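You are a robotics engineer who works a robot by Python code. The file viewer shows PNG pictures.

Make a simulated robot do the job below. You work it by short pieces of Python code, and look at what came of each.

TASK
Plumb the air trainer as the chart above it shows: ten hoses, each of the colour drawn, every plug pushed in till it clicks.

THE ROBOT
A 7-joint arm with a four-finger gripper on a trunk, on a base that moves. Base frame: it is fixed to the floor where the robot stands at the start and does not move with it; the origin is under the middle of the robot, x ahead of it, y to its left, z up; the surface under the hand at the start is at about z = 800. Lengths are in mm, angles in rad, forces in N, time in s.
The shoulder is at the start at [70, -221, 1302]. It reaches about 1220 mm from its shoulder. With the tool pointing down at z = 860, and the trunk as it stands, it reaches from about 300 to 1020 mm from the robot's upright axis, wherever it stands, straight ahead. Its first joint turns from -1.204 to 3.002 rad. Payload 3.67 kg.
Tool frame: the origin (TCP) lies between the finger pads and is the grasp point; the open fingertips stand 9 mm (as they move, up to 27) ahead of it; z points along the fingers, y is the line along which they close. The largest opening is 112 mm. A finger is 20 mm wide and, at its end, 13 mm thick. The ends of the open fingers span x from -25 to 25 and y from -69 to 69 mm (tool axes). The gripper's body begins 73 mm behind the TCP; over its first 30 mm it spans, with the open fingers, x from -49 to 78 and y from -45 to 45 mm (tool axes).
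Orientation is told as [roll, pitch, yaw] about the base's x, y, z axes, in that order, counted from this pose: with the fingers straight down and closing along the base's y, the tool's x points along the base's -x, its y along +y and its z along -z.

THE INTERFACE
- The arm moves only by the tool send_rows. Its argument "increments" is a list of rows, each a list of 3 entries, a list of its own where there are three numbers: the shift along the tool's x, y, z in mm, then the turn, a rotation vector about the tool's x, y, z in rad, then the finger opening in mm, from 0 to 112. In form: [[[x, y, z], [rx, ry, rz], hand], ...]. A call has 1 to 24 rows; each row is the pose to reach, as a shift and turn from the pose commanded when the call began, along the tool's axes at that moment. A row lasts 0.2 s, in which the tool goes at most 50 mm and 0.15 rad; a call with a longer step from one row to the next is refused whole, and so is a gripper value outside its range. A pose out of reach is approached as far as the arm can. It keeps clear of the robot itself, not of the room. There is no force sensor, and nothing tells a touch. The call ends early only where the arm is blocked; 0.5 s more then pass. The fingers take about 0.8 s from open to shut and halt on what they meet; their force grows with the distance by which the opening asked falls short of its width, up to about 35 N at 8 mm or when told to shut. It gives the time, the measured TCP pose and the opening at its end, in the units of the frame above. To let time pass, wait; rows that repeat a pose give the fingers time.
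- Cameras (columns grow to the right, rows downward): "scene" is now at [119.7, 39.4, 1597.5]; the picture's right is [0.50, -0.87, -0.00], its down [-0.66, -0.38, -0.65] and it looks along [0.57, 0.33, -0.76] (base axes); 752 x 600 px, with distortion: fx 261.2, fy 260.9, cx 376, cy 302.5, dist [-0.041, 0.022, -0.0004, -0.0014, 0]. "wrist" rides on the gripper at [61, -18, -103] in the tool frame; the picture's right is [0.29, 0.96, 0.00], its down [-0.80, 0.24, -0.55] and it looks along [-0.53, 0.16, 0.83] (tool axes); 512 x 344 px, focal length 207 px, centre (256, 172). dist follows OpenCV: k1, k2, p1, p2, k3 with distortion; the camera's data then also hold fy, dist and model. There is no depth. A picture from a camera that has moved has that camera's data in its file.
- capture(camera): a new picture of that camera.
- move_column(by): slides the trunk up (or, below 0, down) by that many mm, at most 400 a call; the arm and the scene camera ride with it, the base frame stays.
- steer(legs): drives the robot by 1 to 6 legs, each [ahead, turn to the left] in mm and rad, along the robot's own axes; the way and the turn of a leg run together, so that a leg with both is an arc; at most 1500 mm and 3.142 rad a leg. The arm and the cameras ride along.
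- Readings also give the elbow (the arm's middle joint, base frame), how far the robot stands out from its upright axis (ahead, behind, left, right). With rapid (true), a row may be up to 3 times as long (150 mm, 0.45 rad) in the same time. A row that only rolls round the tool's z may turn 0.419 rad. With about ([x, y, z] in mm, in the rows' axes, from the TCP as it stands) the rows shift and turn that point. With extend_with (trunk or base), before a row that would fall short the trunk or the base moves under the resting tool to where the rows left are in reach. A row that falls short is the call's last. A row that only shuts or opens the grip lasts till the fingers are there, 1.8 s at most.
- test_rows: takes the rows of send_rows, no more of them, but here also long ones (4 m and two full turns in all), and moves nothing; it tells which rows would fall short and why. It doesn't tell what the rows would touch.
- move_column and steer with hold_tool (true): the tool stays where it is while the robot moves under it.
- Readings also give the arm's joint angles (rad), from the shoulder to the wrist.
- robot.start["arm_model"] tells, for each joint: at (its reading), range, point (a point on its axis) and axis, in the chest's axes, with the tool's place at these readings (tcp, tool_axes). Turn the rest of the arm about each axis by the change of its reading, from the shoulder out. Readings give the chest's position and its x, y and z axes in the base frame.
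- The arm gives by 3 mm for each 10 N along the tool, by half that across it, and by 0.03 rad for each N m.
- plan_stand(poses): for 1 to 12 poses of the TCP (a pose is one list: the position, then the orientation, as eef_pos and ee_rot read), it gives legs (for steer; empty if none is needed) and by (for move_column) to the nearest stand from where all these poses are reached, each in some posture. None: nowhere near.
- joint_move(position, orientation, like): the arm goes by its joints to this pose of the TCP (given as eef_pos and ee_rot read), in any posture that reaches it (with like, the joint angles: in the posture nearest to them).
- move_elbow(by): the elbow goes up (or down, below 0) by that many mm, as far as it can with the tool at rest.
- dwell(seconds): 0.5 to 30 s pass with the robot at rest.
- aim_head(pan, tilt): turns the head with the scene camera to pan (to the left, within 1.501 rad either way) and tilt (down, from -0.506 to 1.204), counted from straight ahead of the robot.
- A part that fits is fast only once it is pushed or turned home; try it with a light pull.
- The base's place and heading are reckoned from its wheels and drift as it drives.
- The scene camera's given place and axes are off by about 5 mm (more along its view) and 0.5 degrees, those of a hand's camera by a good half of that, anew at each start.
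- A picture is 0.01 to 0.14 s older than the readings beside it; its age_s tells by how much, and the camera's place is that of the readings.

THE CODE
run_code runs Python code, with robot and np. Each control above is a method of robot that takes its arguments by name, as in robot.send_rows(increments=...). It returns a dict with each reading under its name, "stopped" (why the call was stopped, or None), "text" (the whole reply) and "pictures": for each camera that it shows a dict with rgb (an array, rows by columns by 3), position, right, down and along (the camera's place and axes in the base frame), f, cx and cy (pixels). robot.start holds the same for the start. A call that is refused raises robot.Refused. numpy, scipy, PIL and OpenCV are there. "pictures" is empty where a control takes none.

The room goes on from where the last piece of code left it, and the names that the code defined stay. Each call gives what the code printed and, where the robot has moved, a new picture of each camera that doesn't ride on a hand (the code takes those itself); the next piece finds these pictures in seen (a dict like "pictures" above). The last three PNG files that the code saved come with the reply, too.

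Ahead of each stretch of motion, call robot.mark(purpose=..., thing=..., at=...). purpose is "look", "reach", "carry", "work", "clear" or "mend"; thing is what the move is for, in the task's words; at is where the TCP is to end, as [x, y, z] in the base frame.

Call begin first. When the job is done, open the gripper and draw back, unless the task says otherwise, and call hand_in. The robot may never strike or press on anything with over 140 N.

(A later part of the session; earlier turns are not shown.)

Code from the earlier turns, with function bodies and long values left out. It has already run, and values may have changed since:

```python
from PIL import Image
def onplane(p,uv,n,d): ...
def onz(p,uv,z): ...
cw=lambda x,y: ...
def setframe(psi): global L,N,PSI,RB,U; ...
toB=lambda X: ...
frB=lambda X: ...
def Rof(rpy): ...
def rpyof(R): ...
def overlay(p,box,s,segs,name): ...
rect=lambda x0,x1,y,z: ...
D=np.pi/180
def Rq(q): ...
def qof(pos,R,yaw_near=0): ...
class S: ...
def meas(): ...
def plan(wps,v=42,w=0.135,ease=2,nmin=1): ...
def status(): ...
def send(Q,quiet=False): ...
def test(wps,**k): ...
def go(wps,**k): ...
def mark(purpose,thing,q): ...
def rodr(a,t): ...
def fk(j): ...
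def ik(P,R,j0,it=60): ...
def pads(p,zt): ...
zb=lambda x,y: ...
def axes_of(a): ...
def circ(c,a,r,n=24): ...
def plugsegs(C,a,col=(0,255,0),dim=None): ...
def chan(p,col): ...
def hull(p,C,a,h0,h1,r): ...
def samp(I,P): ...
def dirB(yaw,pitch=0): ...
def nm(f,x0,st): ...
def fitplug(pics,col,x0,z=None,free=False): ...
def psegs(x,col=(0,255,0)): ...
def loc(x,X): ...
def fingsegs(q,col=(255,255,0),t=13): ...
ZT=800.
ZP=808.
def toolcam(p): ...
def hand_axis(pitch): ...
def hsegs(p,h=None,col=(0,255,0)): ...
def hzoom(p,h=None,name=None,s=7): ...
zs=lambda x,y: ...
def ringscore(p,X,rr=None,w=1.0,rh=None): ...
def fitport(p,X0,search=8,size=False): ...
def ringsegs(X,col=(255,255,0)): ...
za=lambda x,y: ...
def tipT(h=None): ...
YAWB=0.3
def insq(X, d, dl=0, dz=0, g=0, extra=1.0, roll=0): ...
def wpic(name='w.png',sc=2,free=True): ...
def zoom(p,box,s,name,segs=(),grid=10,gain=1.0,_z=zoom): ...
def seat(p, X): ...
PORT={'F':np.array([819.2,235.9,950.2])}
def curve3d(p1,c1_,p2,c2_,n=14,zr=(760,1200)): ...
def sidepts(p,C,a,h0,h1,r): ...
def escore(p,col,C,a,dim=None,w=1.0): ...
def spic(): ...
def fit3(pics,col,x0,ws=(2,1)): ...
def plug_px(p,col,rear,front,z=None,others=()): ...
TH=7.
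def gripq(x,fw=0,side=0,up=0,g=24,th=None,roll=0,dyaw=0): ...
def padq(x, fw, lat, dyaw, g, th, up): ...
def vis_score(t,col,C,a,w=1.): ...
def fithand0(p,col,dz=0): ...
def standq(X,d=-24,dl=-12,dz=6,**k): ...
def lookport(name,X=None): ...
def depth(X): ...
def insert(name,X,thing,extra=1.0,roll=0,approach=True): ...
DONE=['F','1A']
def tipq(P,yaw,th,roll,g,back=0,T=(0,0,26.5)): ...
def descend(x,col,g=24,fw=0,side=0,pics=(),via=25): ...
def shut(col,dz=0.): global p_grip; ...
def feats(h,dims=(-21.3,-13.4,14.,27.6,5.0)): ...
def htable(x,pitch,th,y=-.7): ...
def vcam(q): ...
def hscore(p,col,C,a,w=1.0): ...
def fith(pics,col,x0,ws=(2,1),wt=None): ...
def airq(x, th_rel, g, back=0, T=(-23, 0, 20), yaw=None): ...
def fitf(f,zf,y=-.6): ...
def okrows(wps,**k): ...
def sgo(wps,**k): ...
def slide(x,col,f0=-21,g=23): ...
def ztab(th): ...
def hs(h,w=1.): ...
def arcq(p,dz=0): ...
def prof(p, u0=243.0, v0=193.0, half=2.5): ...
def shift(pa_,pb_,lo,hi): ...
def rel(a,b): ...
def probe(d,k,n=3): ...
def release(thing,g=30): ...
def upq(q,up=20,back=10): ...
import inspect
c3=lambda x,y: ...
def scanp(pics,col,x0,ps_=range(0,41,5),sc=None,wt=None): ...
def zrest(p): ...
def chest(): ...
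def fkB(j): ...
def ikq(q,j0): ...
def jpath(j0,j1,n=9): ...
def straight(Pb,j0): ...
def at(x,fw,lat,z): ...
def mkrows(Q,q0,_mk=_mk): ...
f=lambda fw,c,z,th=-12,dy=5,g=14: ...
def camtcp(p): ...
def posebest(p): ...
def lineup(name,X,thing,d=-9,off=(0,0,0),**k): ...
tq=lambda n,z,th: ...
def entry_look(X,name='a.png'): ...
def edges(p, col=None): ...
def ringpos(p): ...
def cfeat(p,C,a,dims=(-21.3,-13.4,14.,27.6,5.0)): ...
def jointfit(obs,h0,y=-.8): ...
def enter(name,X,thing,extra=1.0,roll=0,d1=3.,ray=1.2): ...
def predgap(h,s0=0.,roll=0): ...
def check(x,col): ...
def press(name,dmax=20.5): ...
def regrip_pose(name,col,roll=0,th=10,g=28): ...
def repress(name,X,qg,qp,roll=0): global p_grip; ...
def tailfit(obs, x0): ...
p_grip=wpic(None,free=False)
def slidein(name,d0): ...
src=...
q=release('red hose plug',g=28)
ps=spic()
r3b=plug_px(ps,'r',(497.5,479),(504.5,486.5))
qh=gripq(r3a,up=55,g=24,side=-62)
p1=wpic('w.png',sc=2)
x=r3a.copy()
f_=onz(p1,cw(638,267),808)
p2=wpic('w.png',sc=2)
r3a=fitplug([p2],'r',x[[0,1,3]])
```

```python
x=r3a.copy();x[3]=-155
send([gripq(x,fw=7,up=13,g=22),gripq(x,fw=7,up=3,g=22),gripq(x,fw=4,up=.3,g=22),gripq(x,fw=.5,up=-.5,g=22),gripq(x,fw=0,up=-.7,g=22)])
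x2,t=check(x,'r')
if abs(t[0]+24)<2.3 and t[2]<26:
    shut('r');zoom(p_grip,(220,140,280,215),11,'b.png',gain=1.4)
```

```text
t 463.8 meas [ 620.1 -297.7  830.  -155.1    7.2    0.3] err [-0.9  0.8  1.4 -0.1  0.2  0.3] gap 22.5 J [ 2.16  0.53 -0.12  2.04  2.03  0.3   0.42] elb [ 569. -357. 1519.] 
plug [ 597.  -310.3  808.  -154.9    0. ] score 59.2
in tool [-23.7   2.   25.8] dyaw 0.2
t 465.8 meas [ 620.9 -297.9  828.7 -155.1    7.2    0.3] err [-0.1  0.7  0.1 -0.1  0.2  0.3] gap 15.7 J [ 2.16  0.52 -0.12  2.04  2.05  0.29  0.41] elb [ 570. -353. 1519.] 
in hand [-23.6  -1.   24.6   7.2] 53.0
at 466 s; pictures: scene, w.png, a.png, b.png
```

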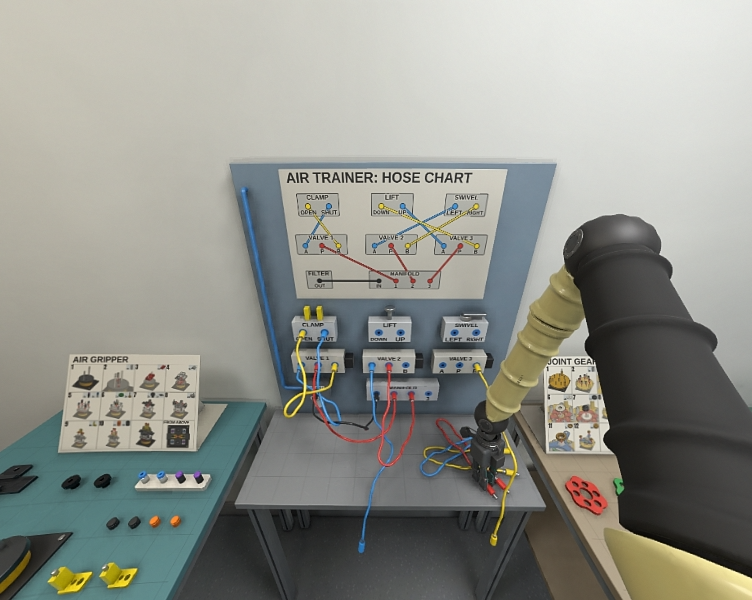

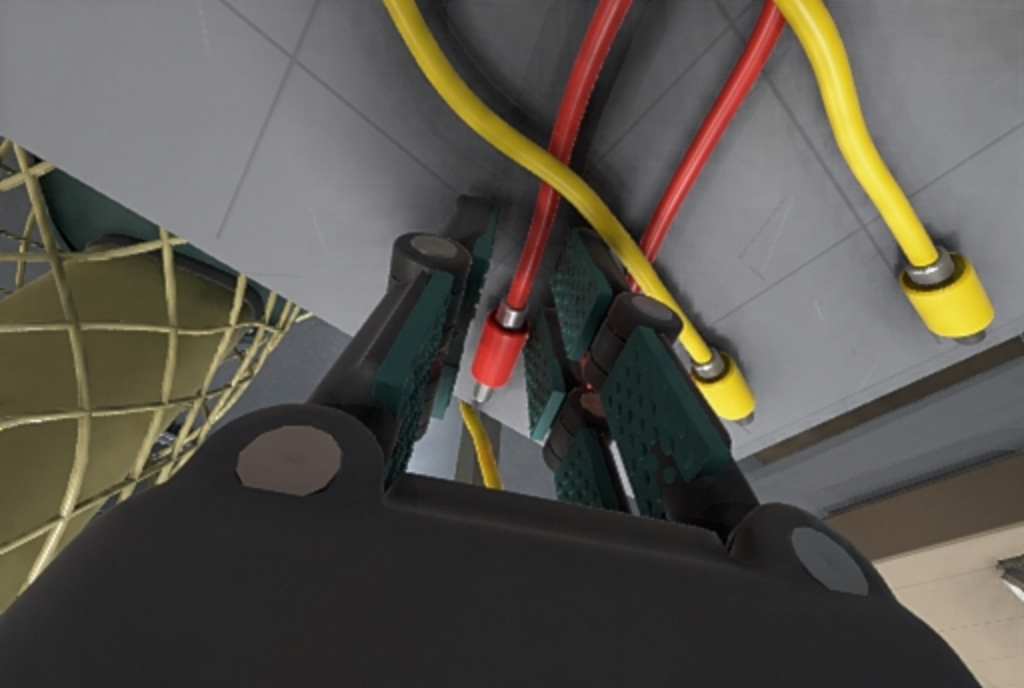

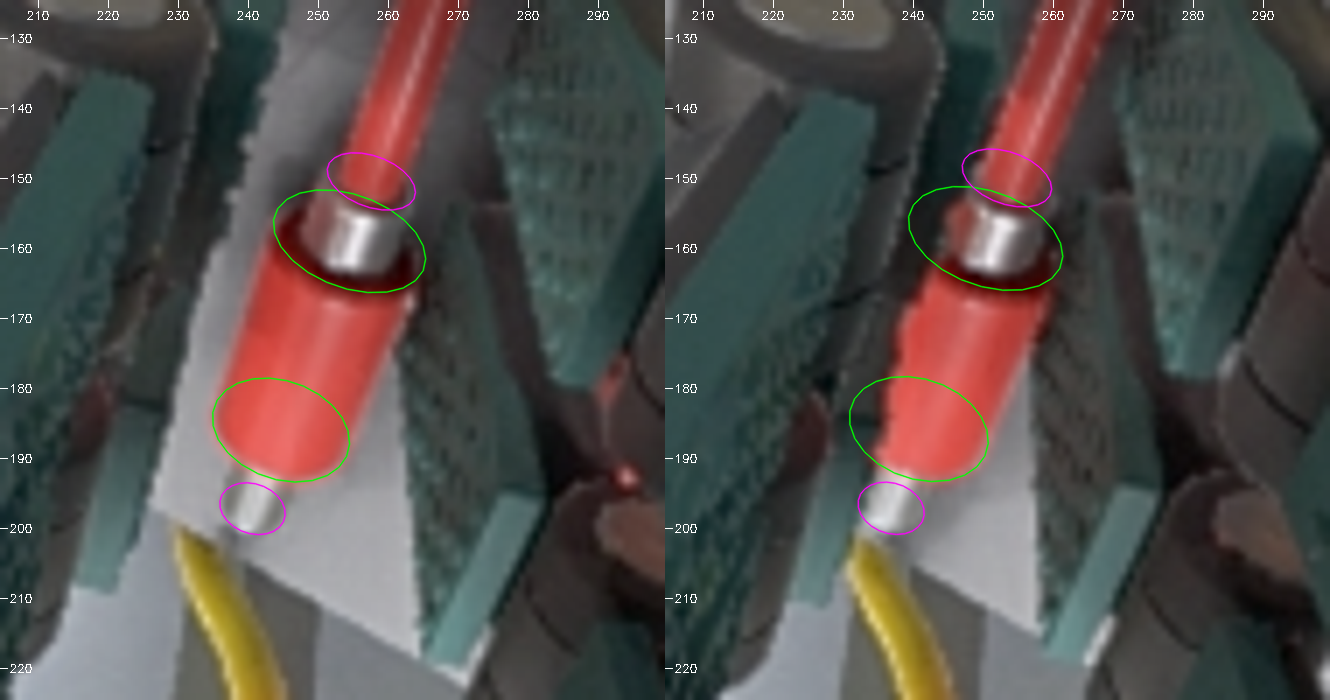

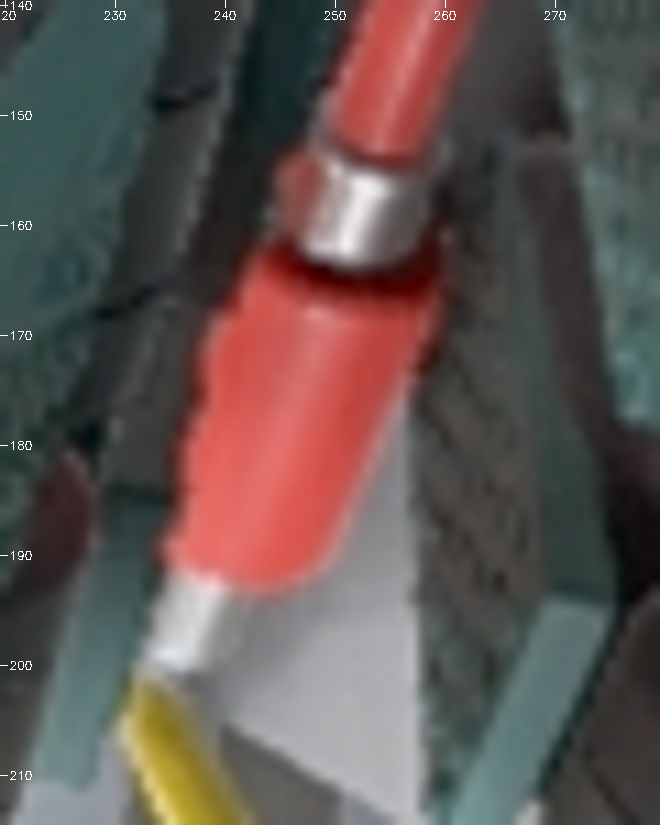

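```python
fitf([155.2,163.9,167.6,193.5,200.6],ztab(p_grip['q'][4]))
mark('carry','third red hose to valve 3 P',standq(PORT['3P']))
W=[(615,-285,868,-155,7,0,0),(625,-245,975,-155,7,0,0),(678,-225,1110,-145,7,0,0),(722,-222,1240,-115,18,0,0)]
sgo(W,v=38)
ps=spic();zoom(ps,(390,300,550,550),4,'s.png',gain=1.15);
```

```text
hand [-23.8  -0.6  24.6   7.5] [-0.1 -0.1  0.2 -0.1  0.1] tip [-51.5  -0.6  28.2]
t 469.5 meas [ 722.5 -221.8 1241.1 -115.2   18.     0.3] err [ 0.5  0.2  1.1 -0.2 -0.   0.3] gap 15.7 J [ 2.7   0.55  0.21  1.89  2.27  1.28 -0.4 ] elb [ 407. -395. 1692.]
at 470 s; pictures: scene, s.png
```

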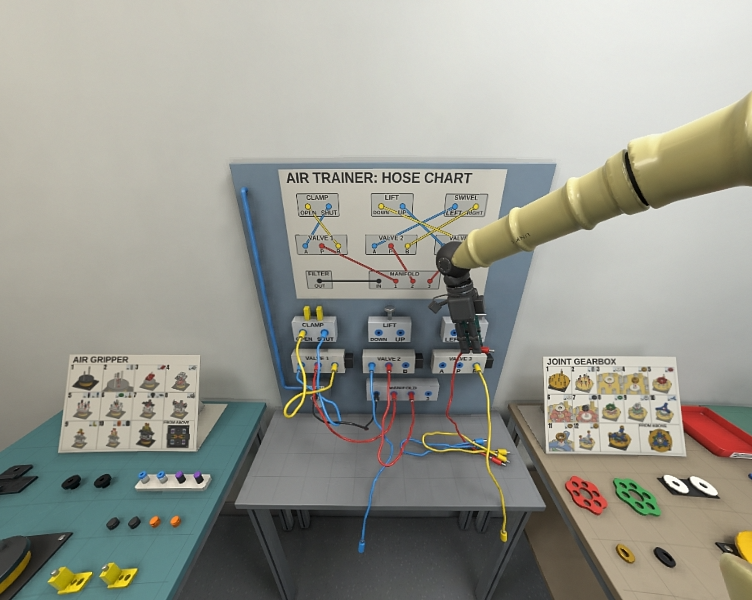

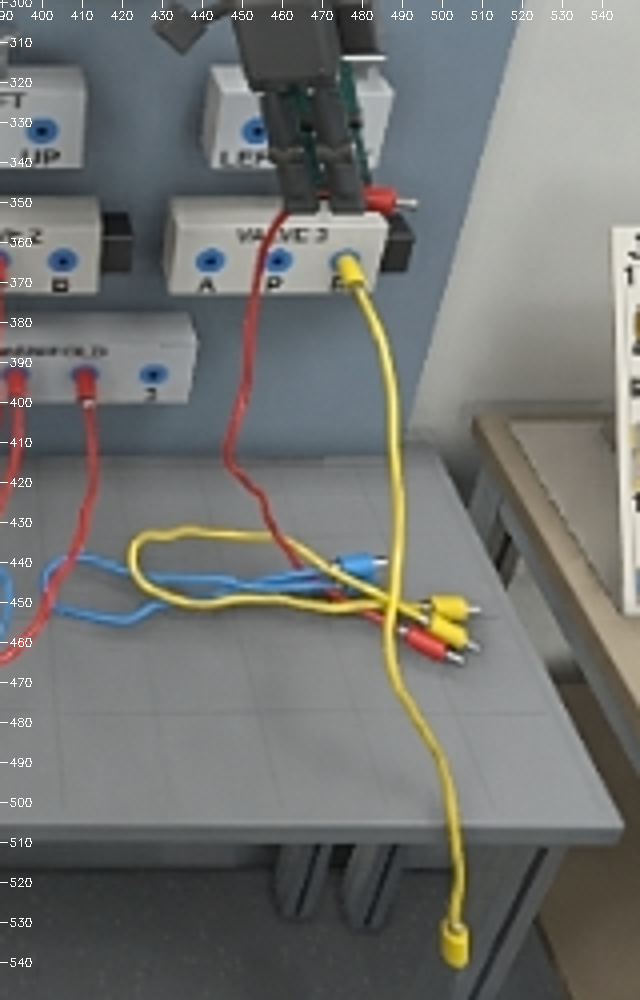

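```python
sgo([(730,-280,1320,-95,28,0,0),(735,-300,1430,-70,38,0,0)],v=30)
ps=spic();zoom(ps,(390,240,550,550),3,'s.png',gain=1.15);zoom(ps,(390,400,530,480),9,'a.png',gain=1.15);
```

```text
t 471.9 meas [ 734.3 -300.1 1430.3  -70.    37.9    0. ] err [-0.7 -0.1  0.3 -0.  -0.1  0. ] gap 15.7 J [ 2.96  0.58  0.24  1.9   1.87  1.5  -1.14] elb [ 307. -436. 1728.]
at 473 s; pictures: scene, s.png, a.png
```

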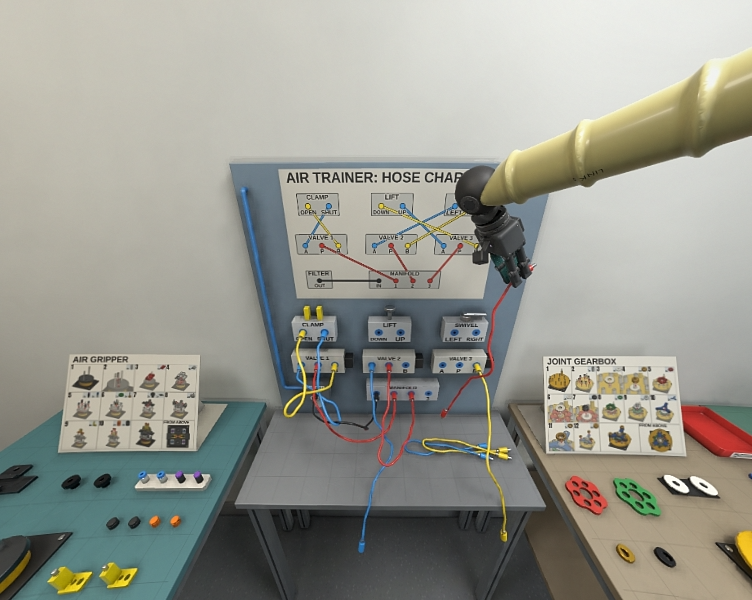

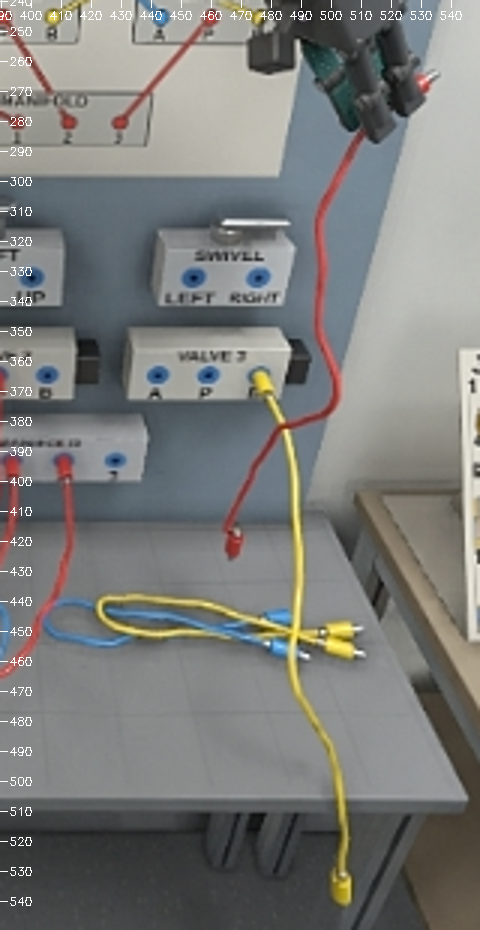

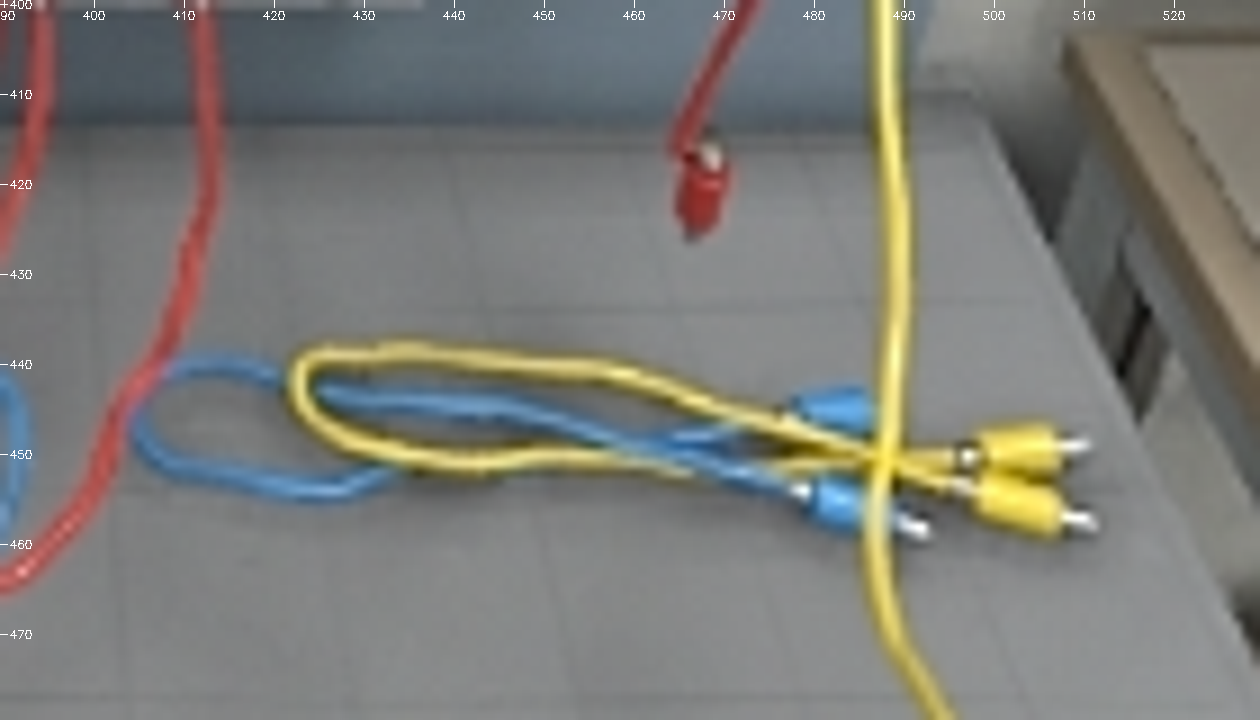

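```python
def tst(W):
    Q=plan(W,v=46); idx=np.unique(np.linspace(0,len(Q)-1,min(len(Q),24)).round().astype(int));print(robot.test_rows(increments=mkrows(Q[idx],S.q))['text'])
L=-220
tst([(620,-230,1100,-75,0,0,32),(545,L-20,965,-130,0,0,34),(497,L,840,-168,-12,0,34),(478,L,700,-180,-34,0,34),(480,L,615,-180,-62,0,34),(512,L,595,-180,-62,0,34)])
j,e,m=ikq(np.array([512,L,595,-180,-62,0]),[1.25,0.49,0.52,2.15,-0.2,1.87,2.43]);P_,R_,pts=fkB(j);print(j.round(2),e,'elbow',toB(pts[3]).round(),'wrist',toB(pts[5]).round())
print(S.r['stands out'],S.r['robot x, y, heading'])
```

```text
every row is in reach
[ 0.3   1.03  1.56  1.93 -0.78  1.32  2.16] 0.006715805223277031 elbow [ 318. -585. 1012.] wrist [ 316. -220.  699.]
[678.0, 280.0, 300.0, 593.0] [0.1, -2.0, 0.538]
at 477 s; pictures: scene
```

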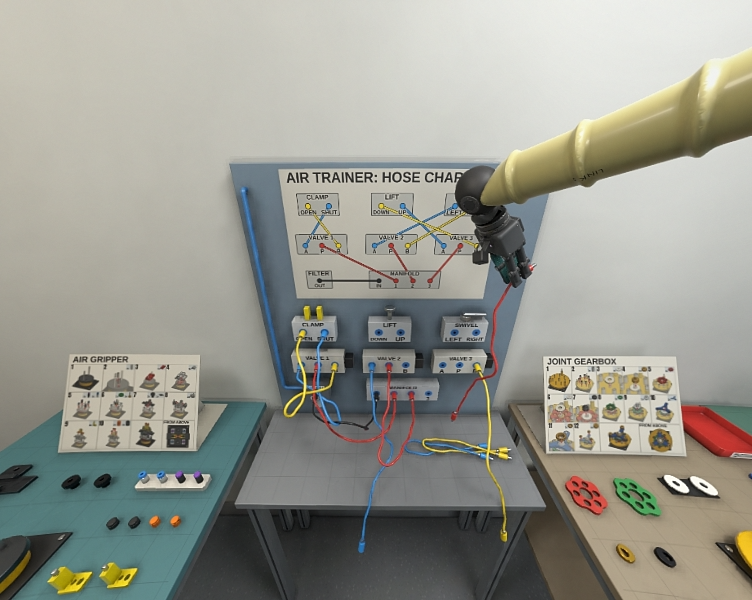

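```python
import inspect
ps=spic();Image.fromarray(ps['rgb']).resize((1504,1200),Image.BICUBIC).save('s.png')
pw=wpic('w.png')
print(S.q,S.g,S.r['joint_angles'] if 'joint_angles' in S.r else S.r.keys())
print(YAWB,TH,ZT,ZP)
```

```text
[ 735. -300. 1430.  -70.   38.    0.] 0.0 dict_keys(['stopped', 'text', 'time', 'eef_pos', 'ee_rot', 'finger_gap', 'joint angles', 'elbow', "joints allow a turn about the tool's z of", 'trunk travel left (down, up)', 'robot x, y, heading', 'stands out', 'chest position', 'chest axes', 'head pan, tilt', 'pictures'])
0.3 7.0 800.0 808.0
at 481 s; pictures: s.png, w.png
```

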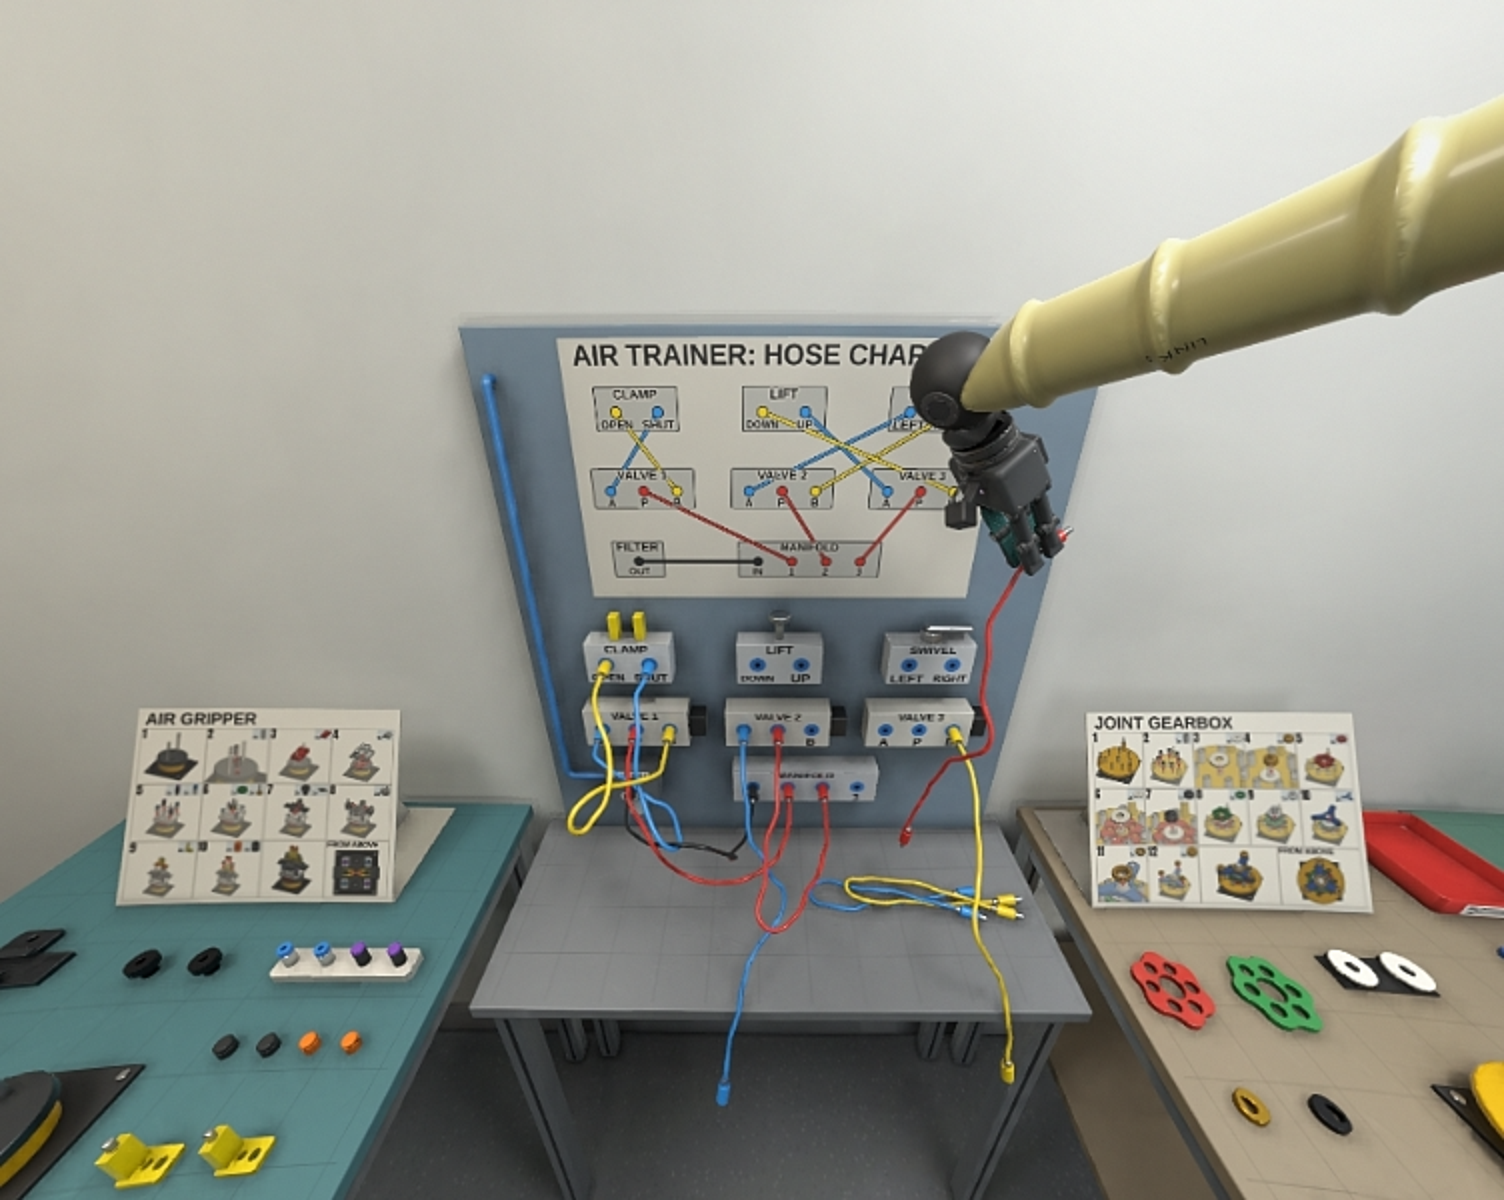

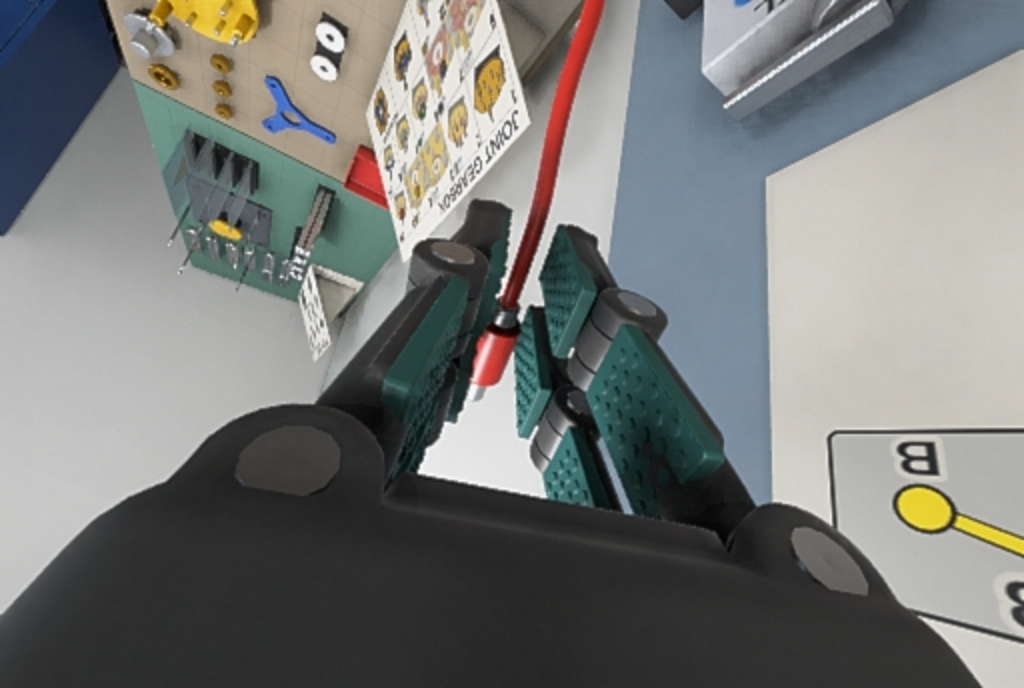

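```python
X=PORT['M3'];qs=standq(X,dl=-9,dz=4,extra=.5,roll=0)
W=[(650,-290,1420,-35,35,0,0),(570,-268,1375,-12,24,0,0),(555,-258,1240,0,12,0,0),(572,-250,1100,0,9,0,0),(625,-225,1015,0,8,0,0),(710,-182,985,0,8,0,0),qs]
print(qs.round(1));tst(W)
mark('carry','red hose plug to manifold 3',qs)
sgo(W,v=36)
p,X2,X3=lookport('M3')
```

```text
[ 743.  -162.7  975.2    0.3    8.     0.     0. ]
every row is in reach
t 487.8 meas [ 743.  -162.   975.1    0.3    7.9    0.1] err [-0.   0.7 -0.1 -0.  -0.1  0.1] gap 15.7 J [ 2.04  1.01  0.76  2.01  1.48  1.05 -1.93] elb [ 504. -536. 1412.] 
M3 prior [ 822.  -154.   950.4] on face [ 822.  -154.7  951. ] on row [ 822.8 -154.5  950.4] score 84
hand shift [ 0.4 -0.5  1.2] 28
at 489 s; pictures: scene, w.png, a.png
```

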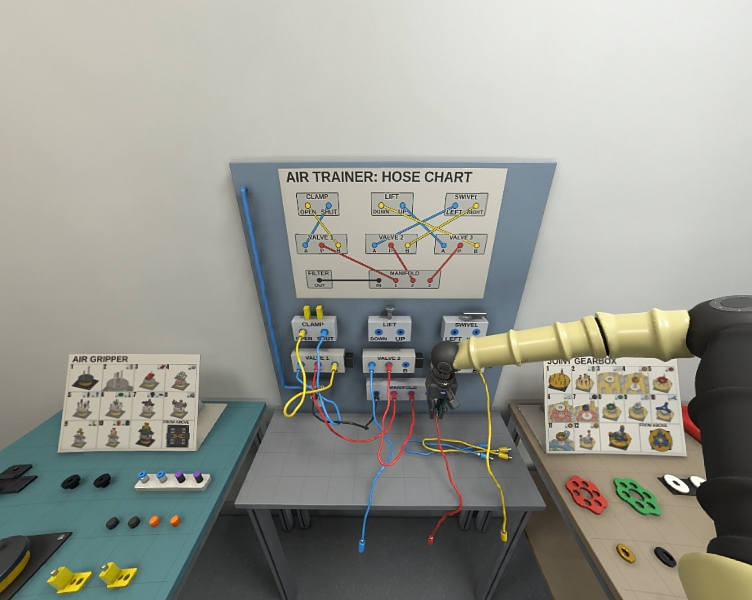

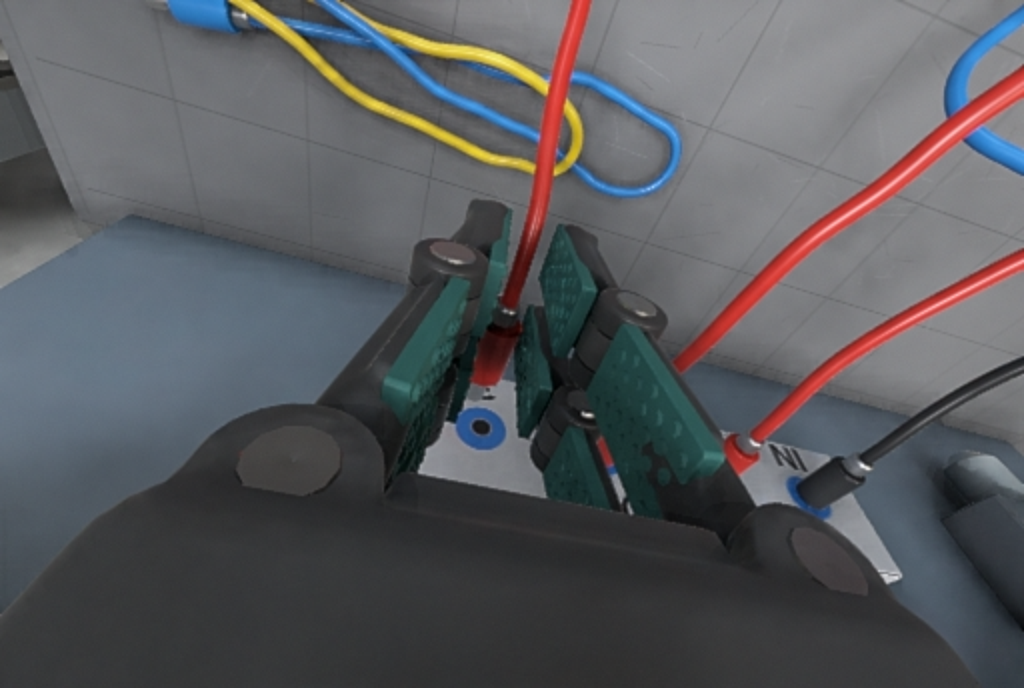

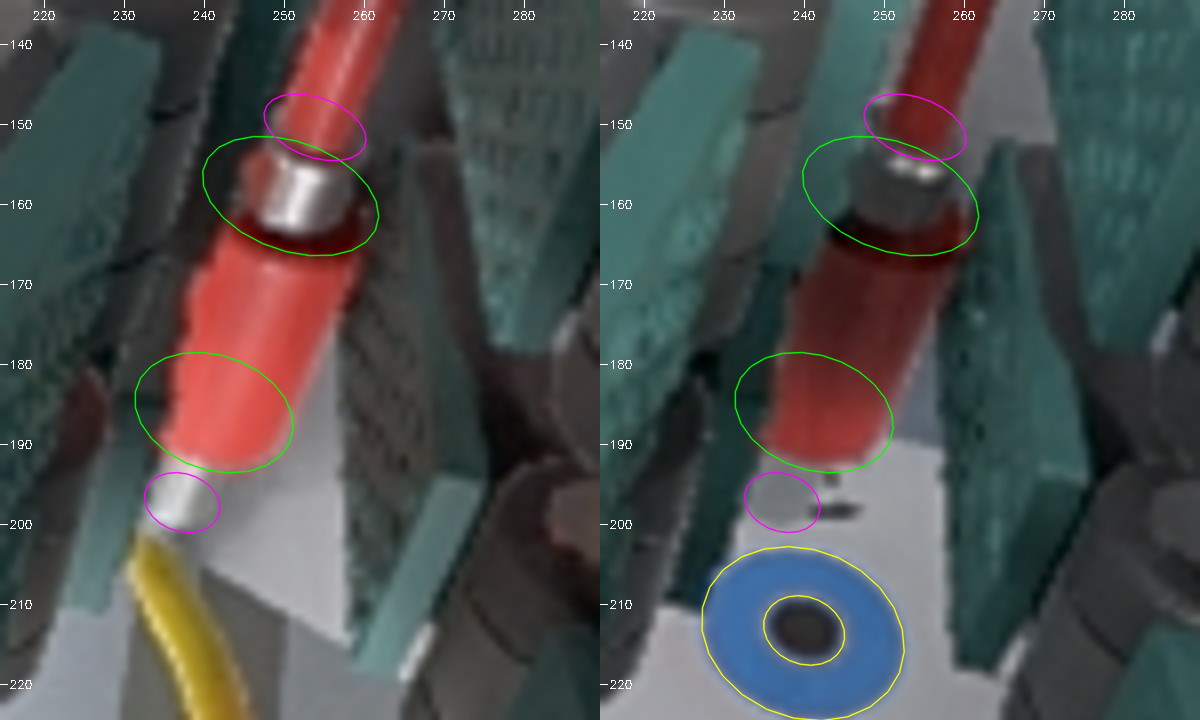

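```python
X=np.array([823.0,-154.5,950.0])
enter('M3',X,'red hose plug into manifold 3',extra=.5,roll=0,d1=3.5,ray=.6);
```

```text
ring on axis at depth 3.1 miss px [-0.8 -0.3] score 12 seat (np.float64(3.8), np.float64(30.2)) arm depth [2.2 1.5 0.9] cam [2.9 1.7 2.8] tilt err -0.23
at 492 s; pictures: scene, a.png
```

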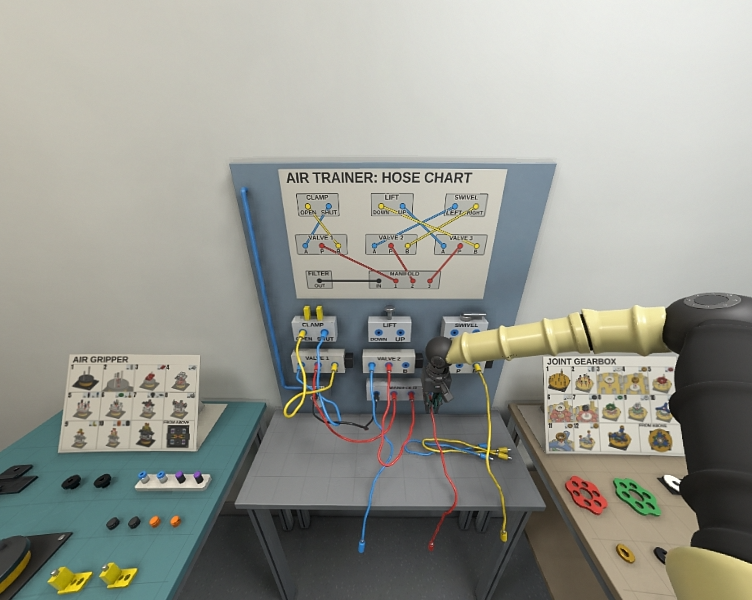

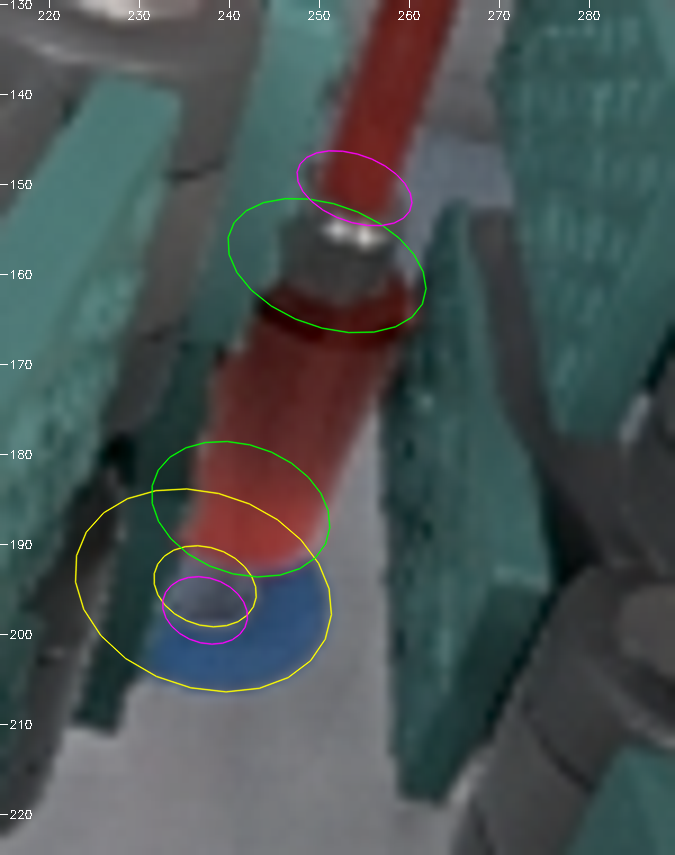

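```python
r=slidein('M3',3.5);print(r)
```

```text
seat 3.8 -> 6.3 arm [5.5 1.1 0.4] tilt err -0.35
pressed: tip at [13.2  1.   0.6] seat 13.7 edges [ 7.09 11.8   4.7 ] tilt err -1.0
pulled to 11.5 : tip at [13.1  1.   1.1] edges [ 7.05 12.24  5.19] moved px 0.49
HOLDS port est [ 823.6 -153.5  950.9]
True
at 500 s; pictures: scene, a.png
```

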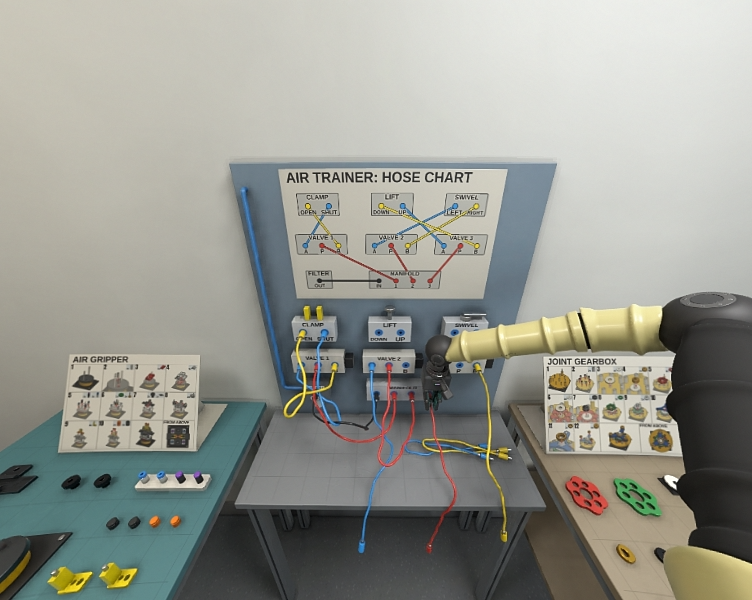

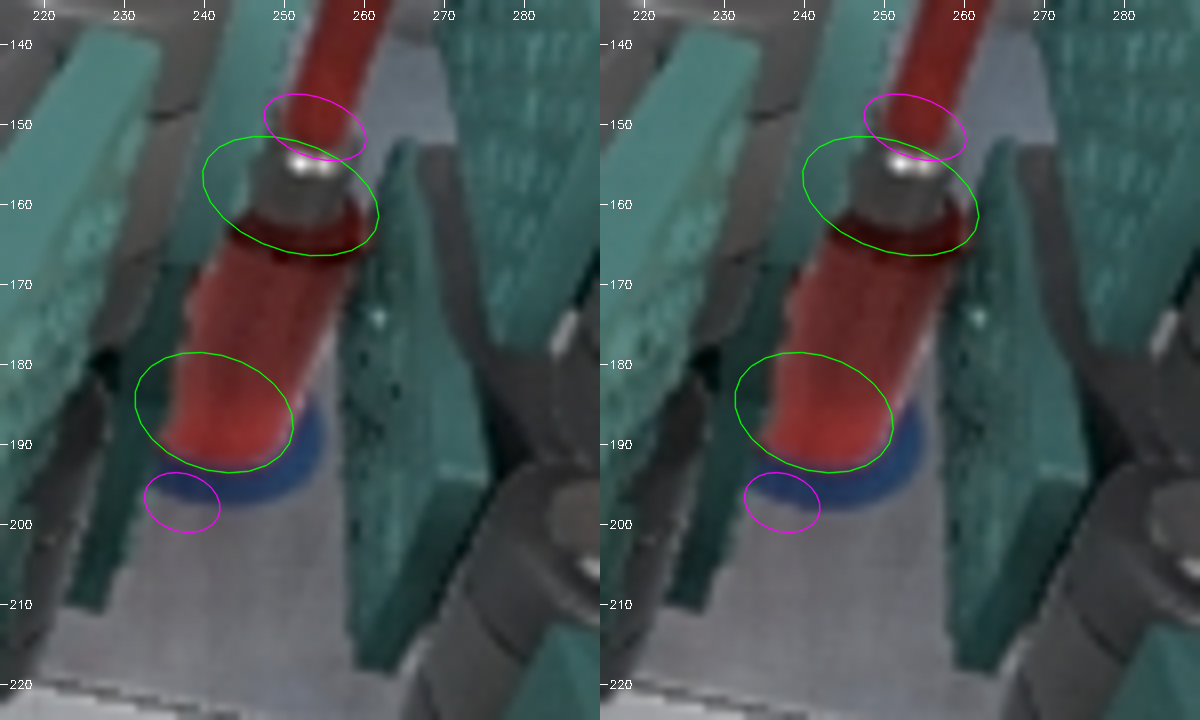

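```python
DONE.append('M3')
ps=spic();zoom(ps,(400,355,530,500),8,'s.png',gain=1.2)
for i in range(183,190): print(i,S.pics[i]['q'].round(0))
Image.fromarray(np.vstack([np.hstack([S.pics[i]['rgb'] for i in ii]) for ii in((184,185),(186,187))])).resize((1536,1032),Image.BICUBIC).save('a.png')
```

```text
183 [784. -94. 964.   0.  13.  -0.]
184 [784. -93. 964.   0.  13.  -0.]
185 [783. -94. 963.   0.  14.  -0.]
186 [ 586. -249.  885. -152.    7.    0.]
187 [ 615. -300.  851. -152.    7.    0.]
188 [ 620. -297.  831. -155.    7.    0.]
189 [ 621. -297.  830. -155.    7.    0.]
at 500 s; pictures: s.png, a.png
```

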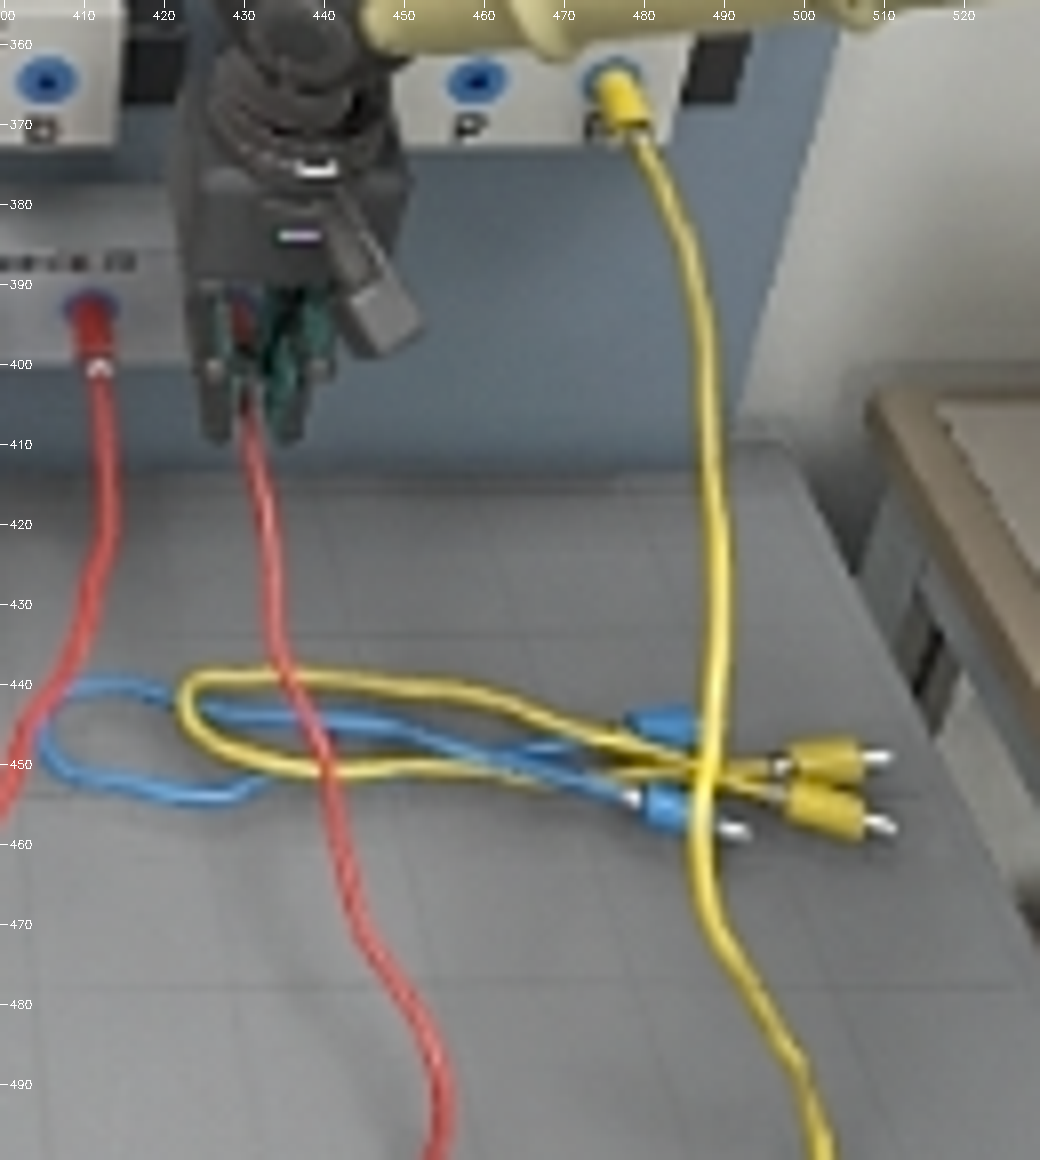

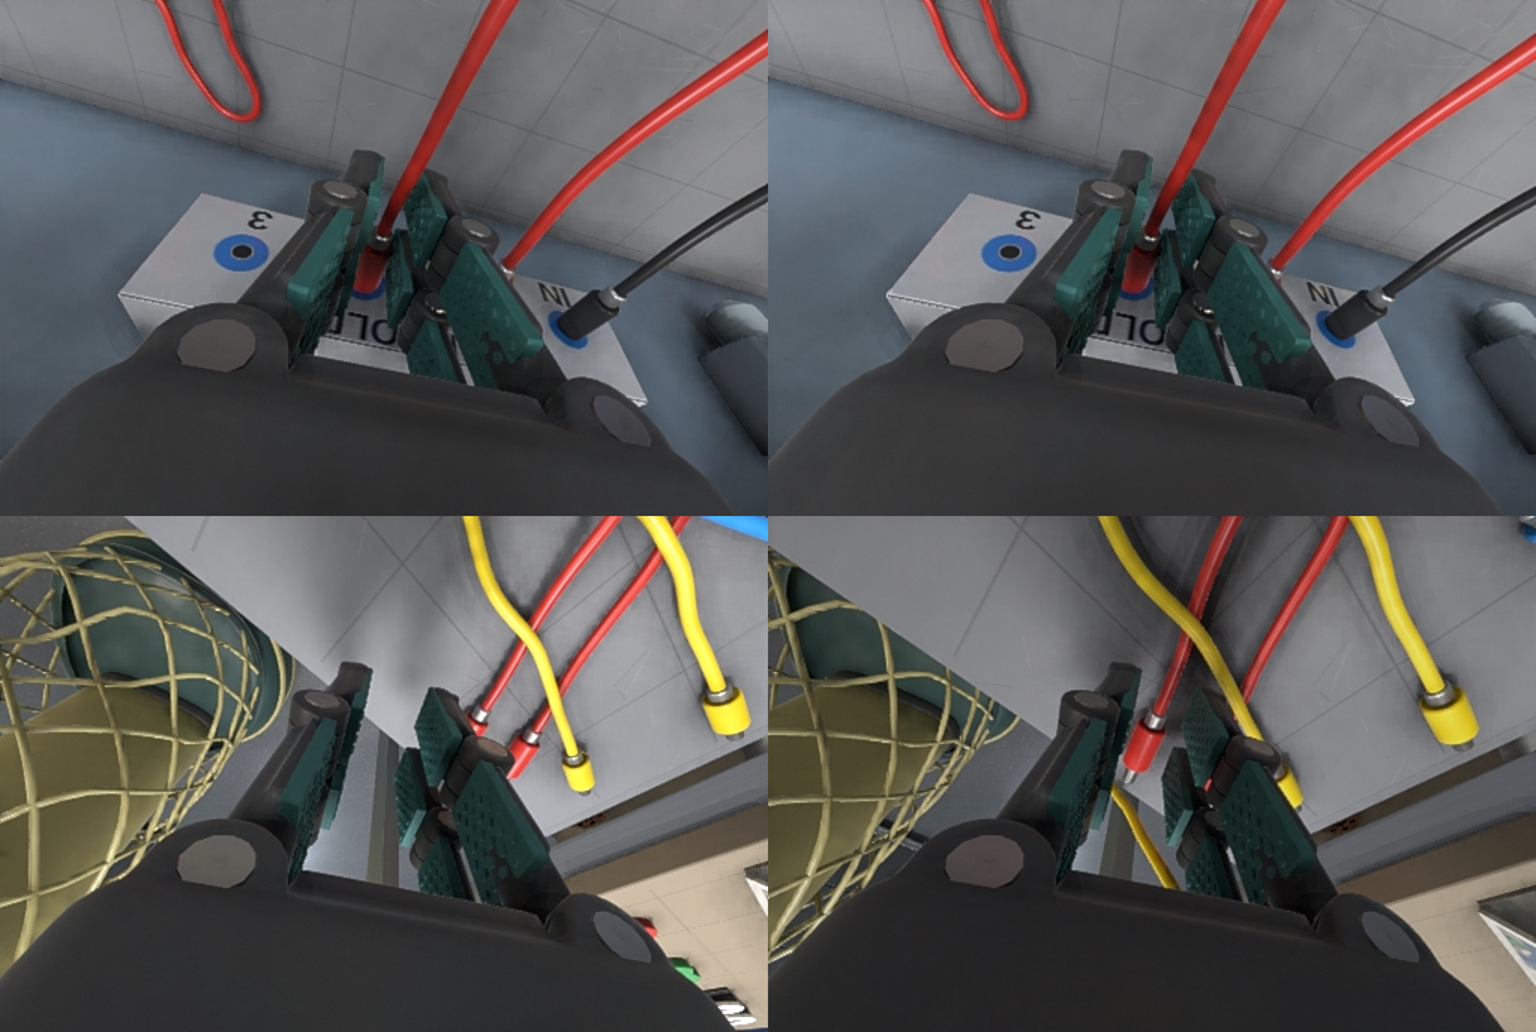

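```python
for uv in[(479,371),(485,385),(488,400),(489,420),(489,440),(487,455),(488,468),(494,478),(500,490),(503,502)]:
    print(uv,[toB(onplane(ps,uv,frB([0,1,0]),l)).round(0) for l in(-300,-315,-330)],toB(onz(ps,uv,803)).round(0))
xa=plug_px(ps,'y',(498,454.5),(507.5,457));xb=plug_px(ps,'y',(498,450),(507.5,449))
xc=plug_px(ps,'b',(480,454.5),(489,457));
for uv in[(434,430),(440,450),(444,468),(452,480),(455,492)]:
    print(uv,[toB(onplane(ps,uv,frB([0,1,0]),l)).round(0) for l in(-160,-180)],toB(onz(ps,uv,803)).round(0))
zoom(ps,(470,435,520,470),18,'a.png',psegs(xa)+psegs(xb)+psegs(xc),gain=1.2);
```

```text
(479, 371) [array([ 785., -300., 1087.]), array([ 815., -315., 1061.]), array([ 846., -330., 1035.])] [1117. -465.  803.]
(485, 385) [array([ 730., -300., 1081.]), array([ 758., -315., 1055.]), array([ 785., -330., 1029.])] [1024. -460.  803.]
(488, 400) [array([ 695., -300., 1058.]), array([ 720., -315., 1031.]), array([ 746., -330., 1004.])] [ 937. -441.  803.]
(489, 420) [array([ 663., -300., 1013.]), array([ 688., -315.,  984.]), array([ 712., -330.,  954.])] [ 838. -407.  803.]
(489, 440) [array([ 637., -300.,  963.]), array([ 660., -315.,  931.]), array([ 683., -330.,  899.])] [ 753. -376.  803.]
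(487, 455) [array([ 626., -300.,  912.]), array([ 648., -315.,  878.]), array([ 671., -330.,  844.])] [ 698. -348.  803.]
(488, 468) [array([ 604., -300.,  886.]), array([ 626., -315.,  851.]), array([ 647., -330.,  815.])] [ 655. -335.  803.]
(494, 478) [array([ 568., -300.,  901.]), array([ 588., -315.,  866.]), array([ 608., -330.,  831.])] [ 624. -342.  803.]
(500, 490) [array([ 533., -300.,  909.]), array([ 552., -315.,  875.]), array([ 570., -330.,  841.])] [ 590. -346.  803.]
(503, 502) [array([ 511., -300.,  900.]), array([ 528., -315.,  865.]), array([ 545., -330.,  830.])] [ 558. -342.  803.]
plug [ 692.4 -397.   808.  -117.8    0. ] score 50.7
plug [ 712.8 -403.2  808.   -77.3    0. ] score 38.1
plug [ 688.5 -329.1  808.   -31.7    0. ] score 72.5
(434, 430) [array([ 703., -160.,  921.]), array([ 766., -180.,  840.])] [ 795. -189.  803.]
(440, 450) [array([ 623., -160.,  940.]), array([ 676., -180.,  862.])] [ 717. -195.  803.]
(444, 468) [array([ 572., -160.,  940.]), array([ 619., -180.,  862.])] [ 655. -195.  803.]
(452, 480) [array([ 513., -160.,  989.]), array([ 554., -180.,  917.])] [ 618. -211.  803.]
(455, 492) [array([ 486., -160.,  990.]), array([ 524., -180.,  918.])] [ 585. -212.  803.]
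at 500 s; pictures: a.png
```

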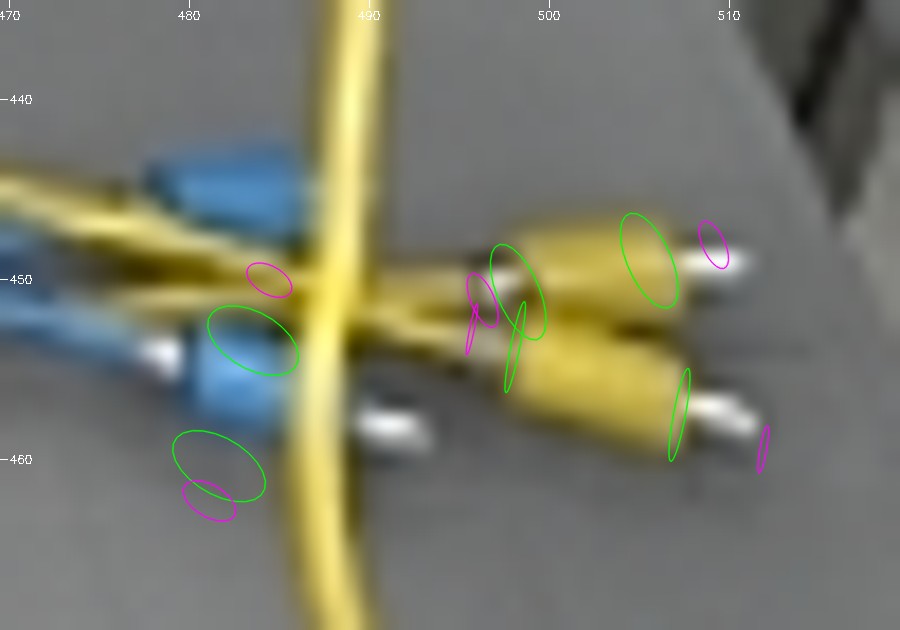

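```python
x=np.array([694,-390,808,-110,0.])
ql=gripq(x,fw=52,up=42,g=16)
q=release('red hose plug in manifold 3',g=28)
W=[upq(q,up=30),(690,-178,1005,-12,8,0,24),(632,-262,988,-52,7,0,18),(630,-360,962,-90,7,0,16),(668,-415,905,-107,7,0,16),ql]
print(ql.round(1));tst(W)
mark('reach','yellow hose plug',gripq(x))
sgo(W)
p1=wpic('w.png')
```

```text
[ 685.7 -412.8  871.3 -110.     7.     0.    16. ]
every row is in reach
t 505.4 meas [ 686.2 -413.8  873.6 -109.9    7.1    0.3] err [ 0.4 -1.   2.3  0.1  0.1  0.3] gap 16.8 J [ 2.04  1.38  0.61  1.92  1.42  1.18 -0.42] elb [ 372. -653. 1328.]
at 506 s; pictures: scene, w.png
```

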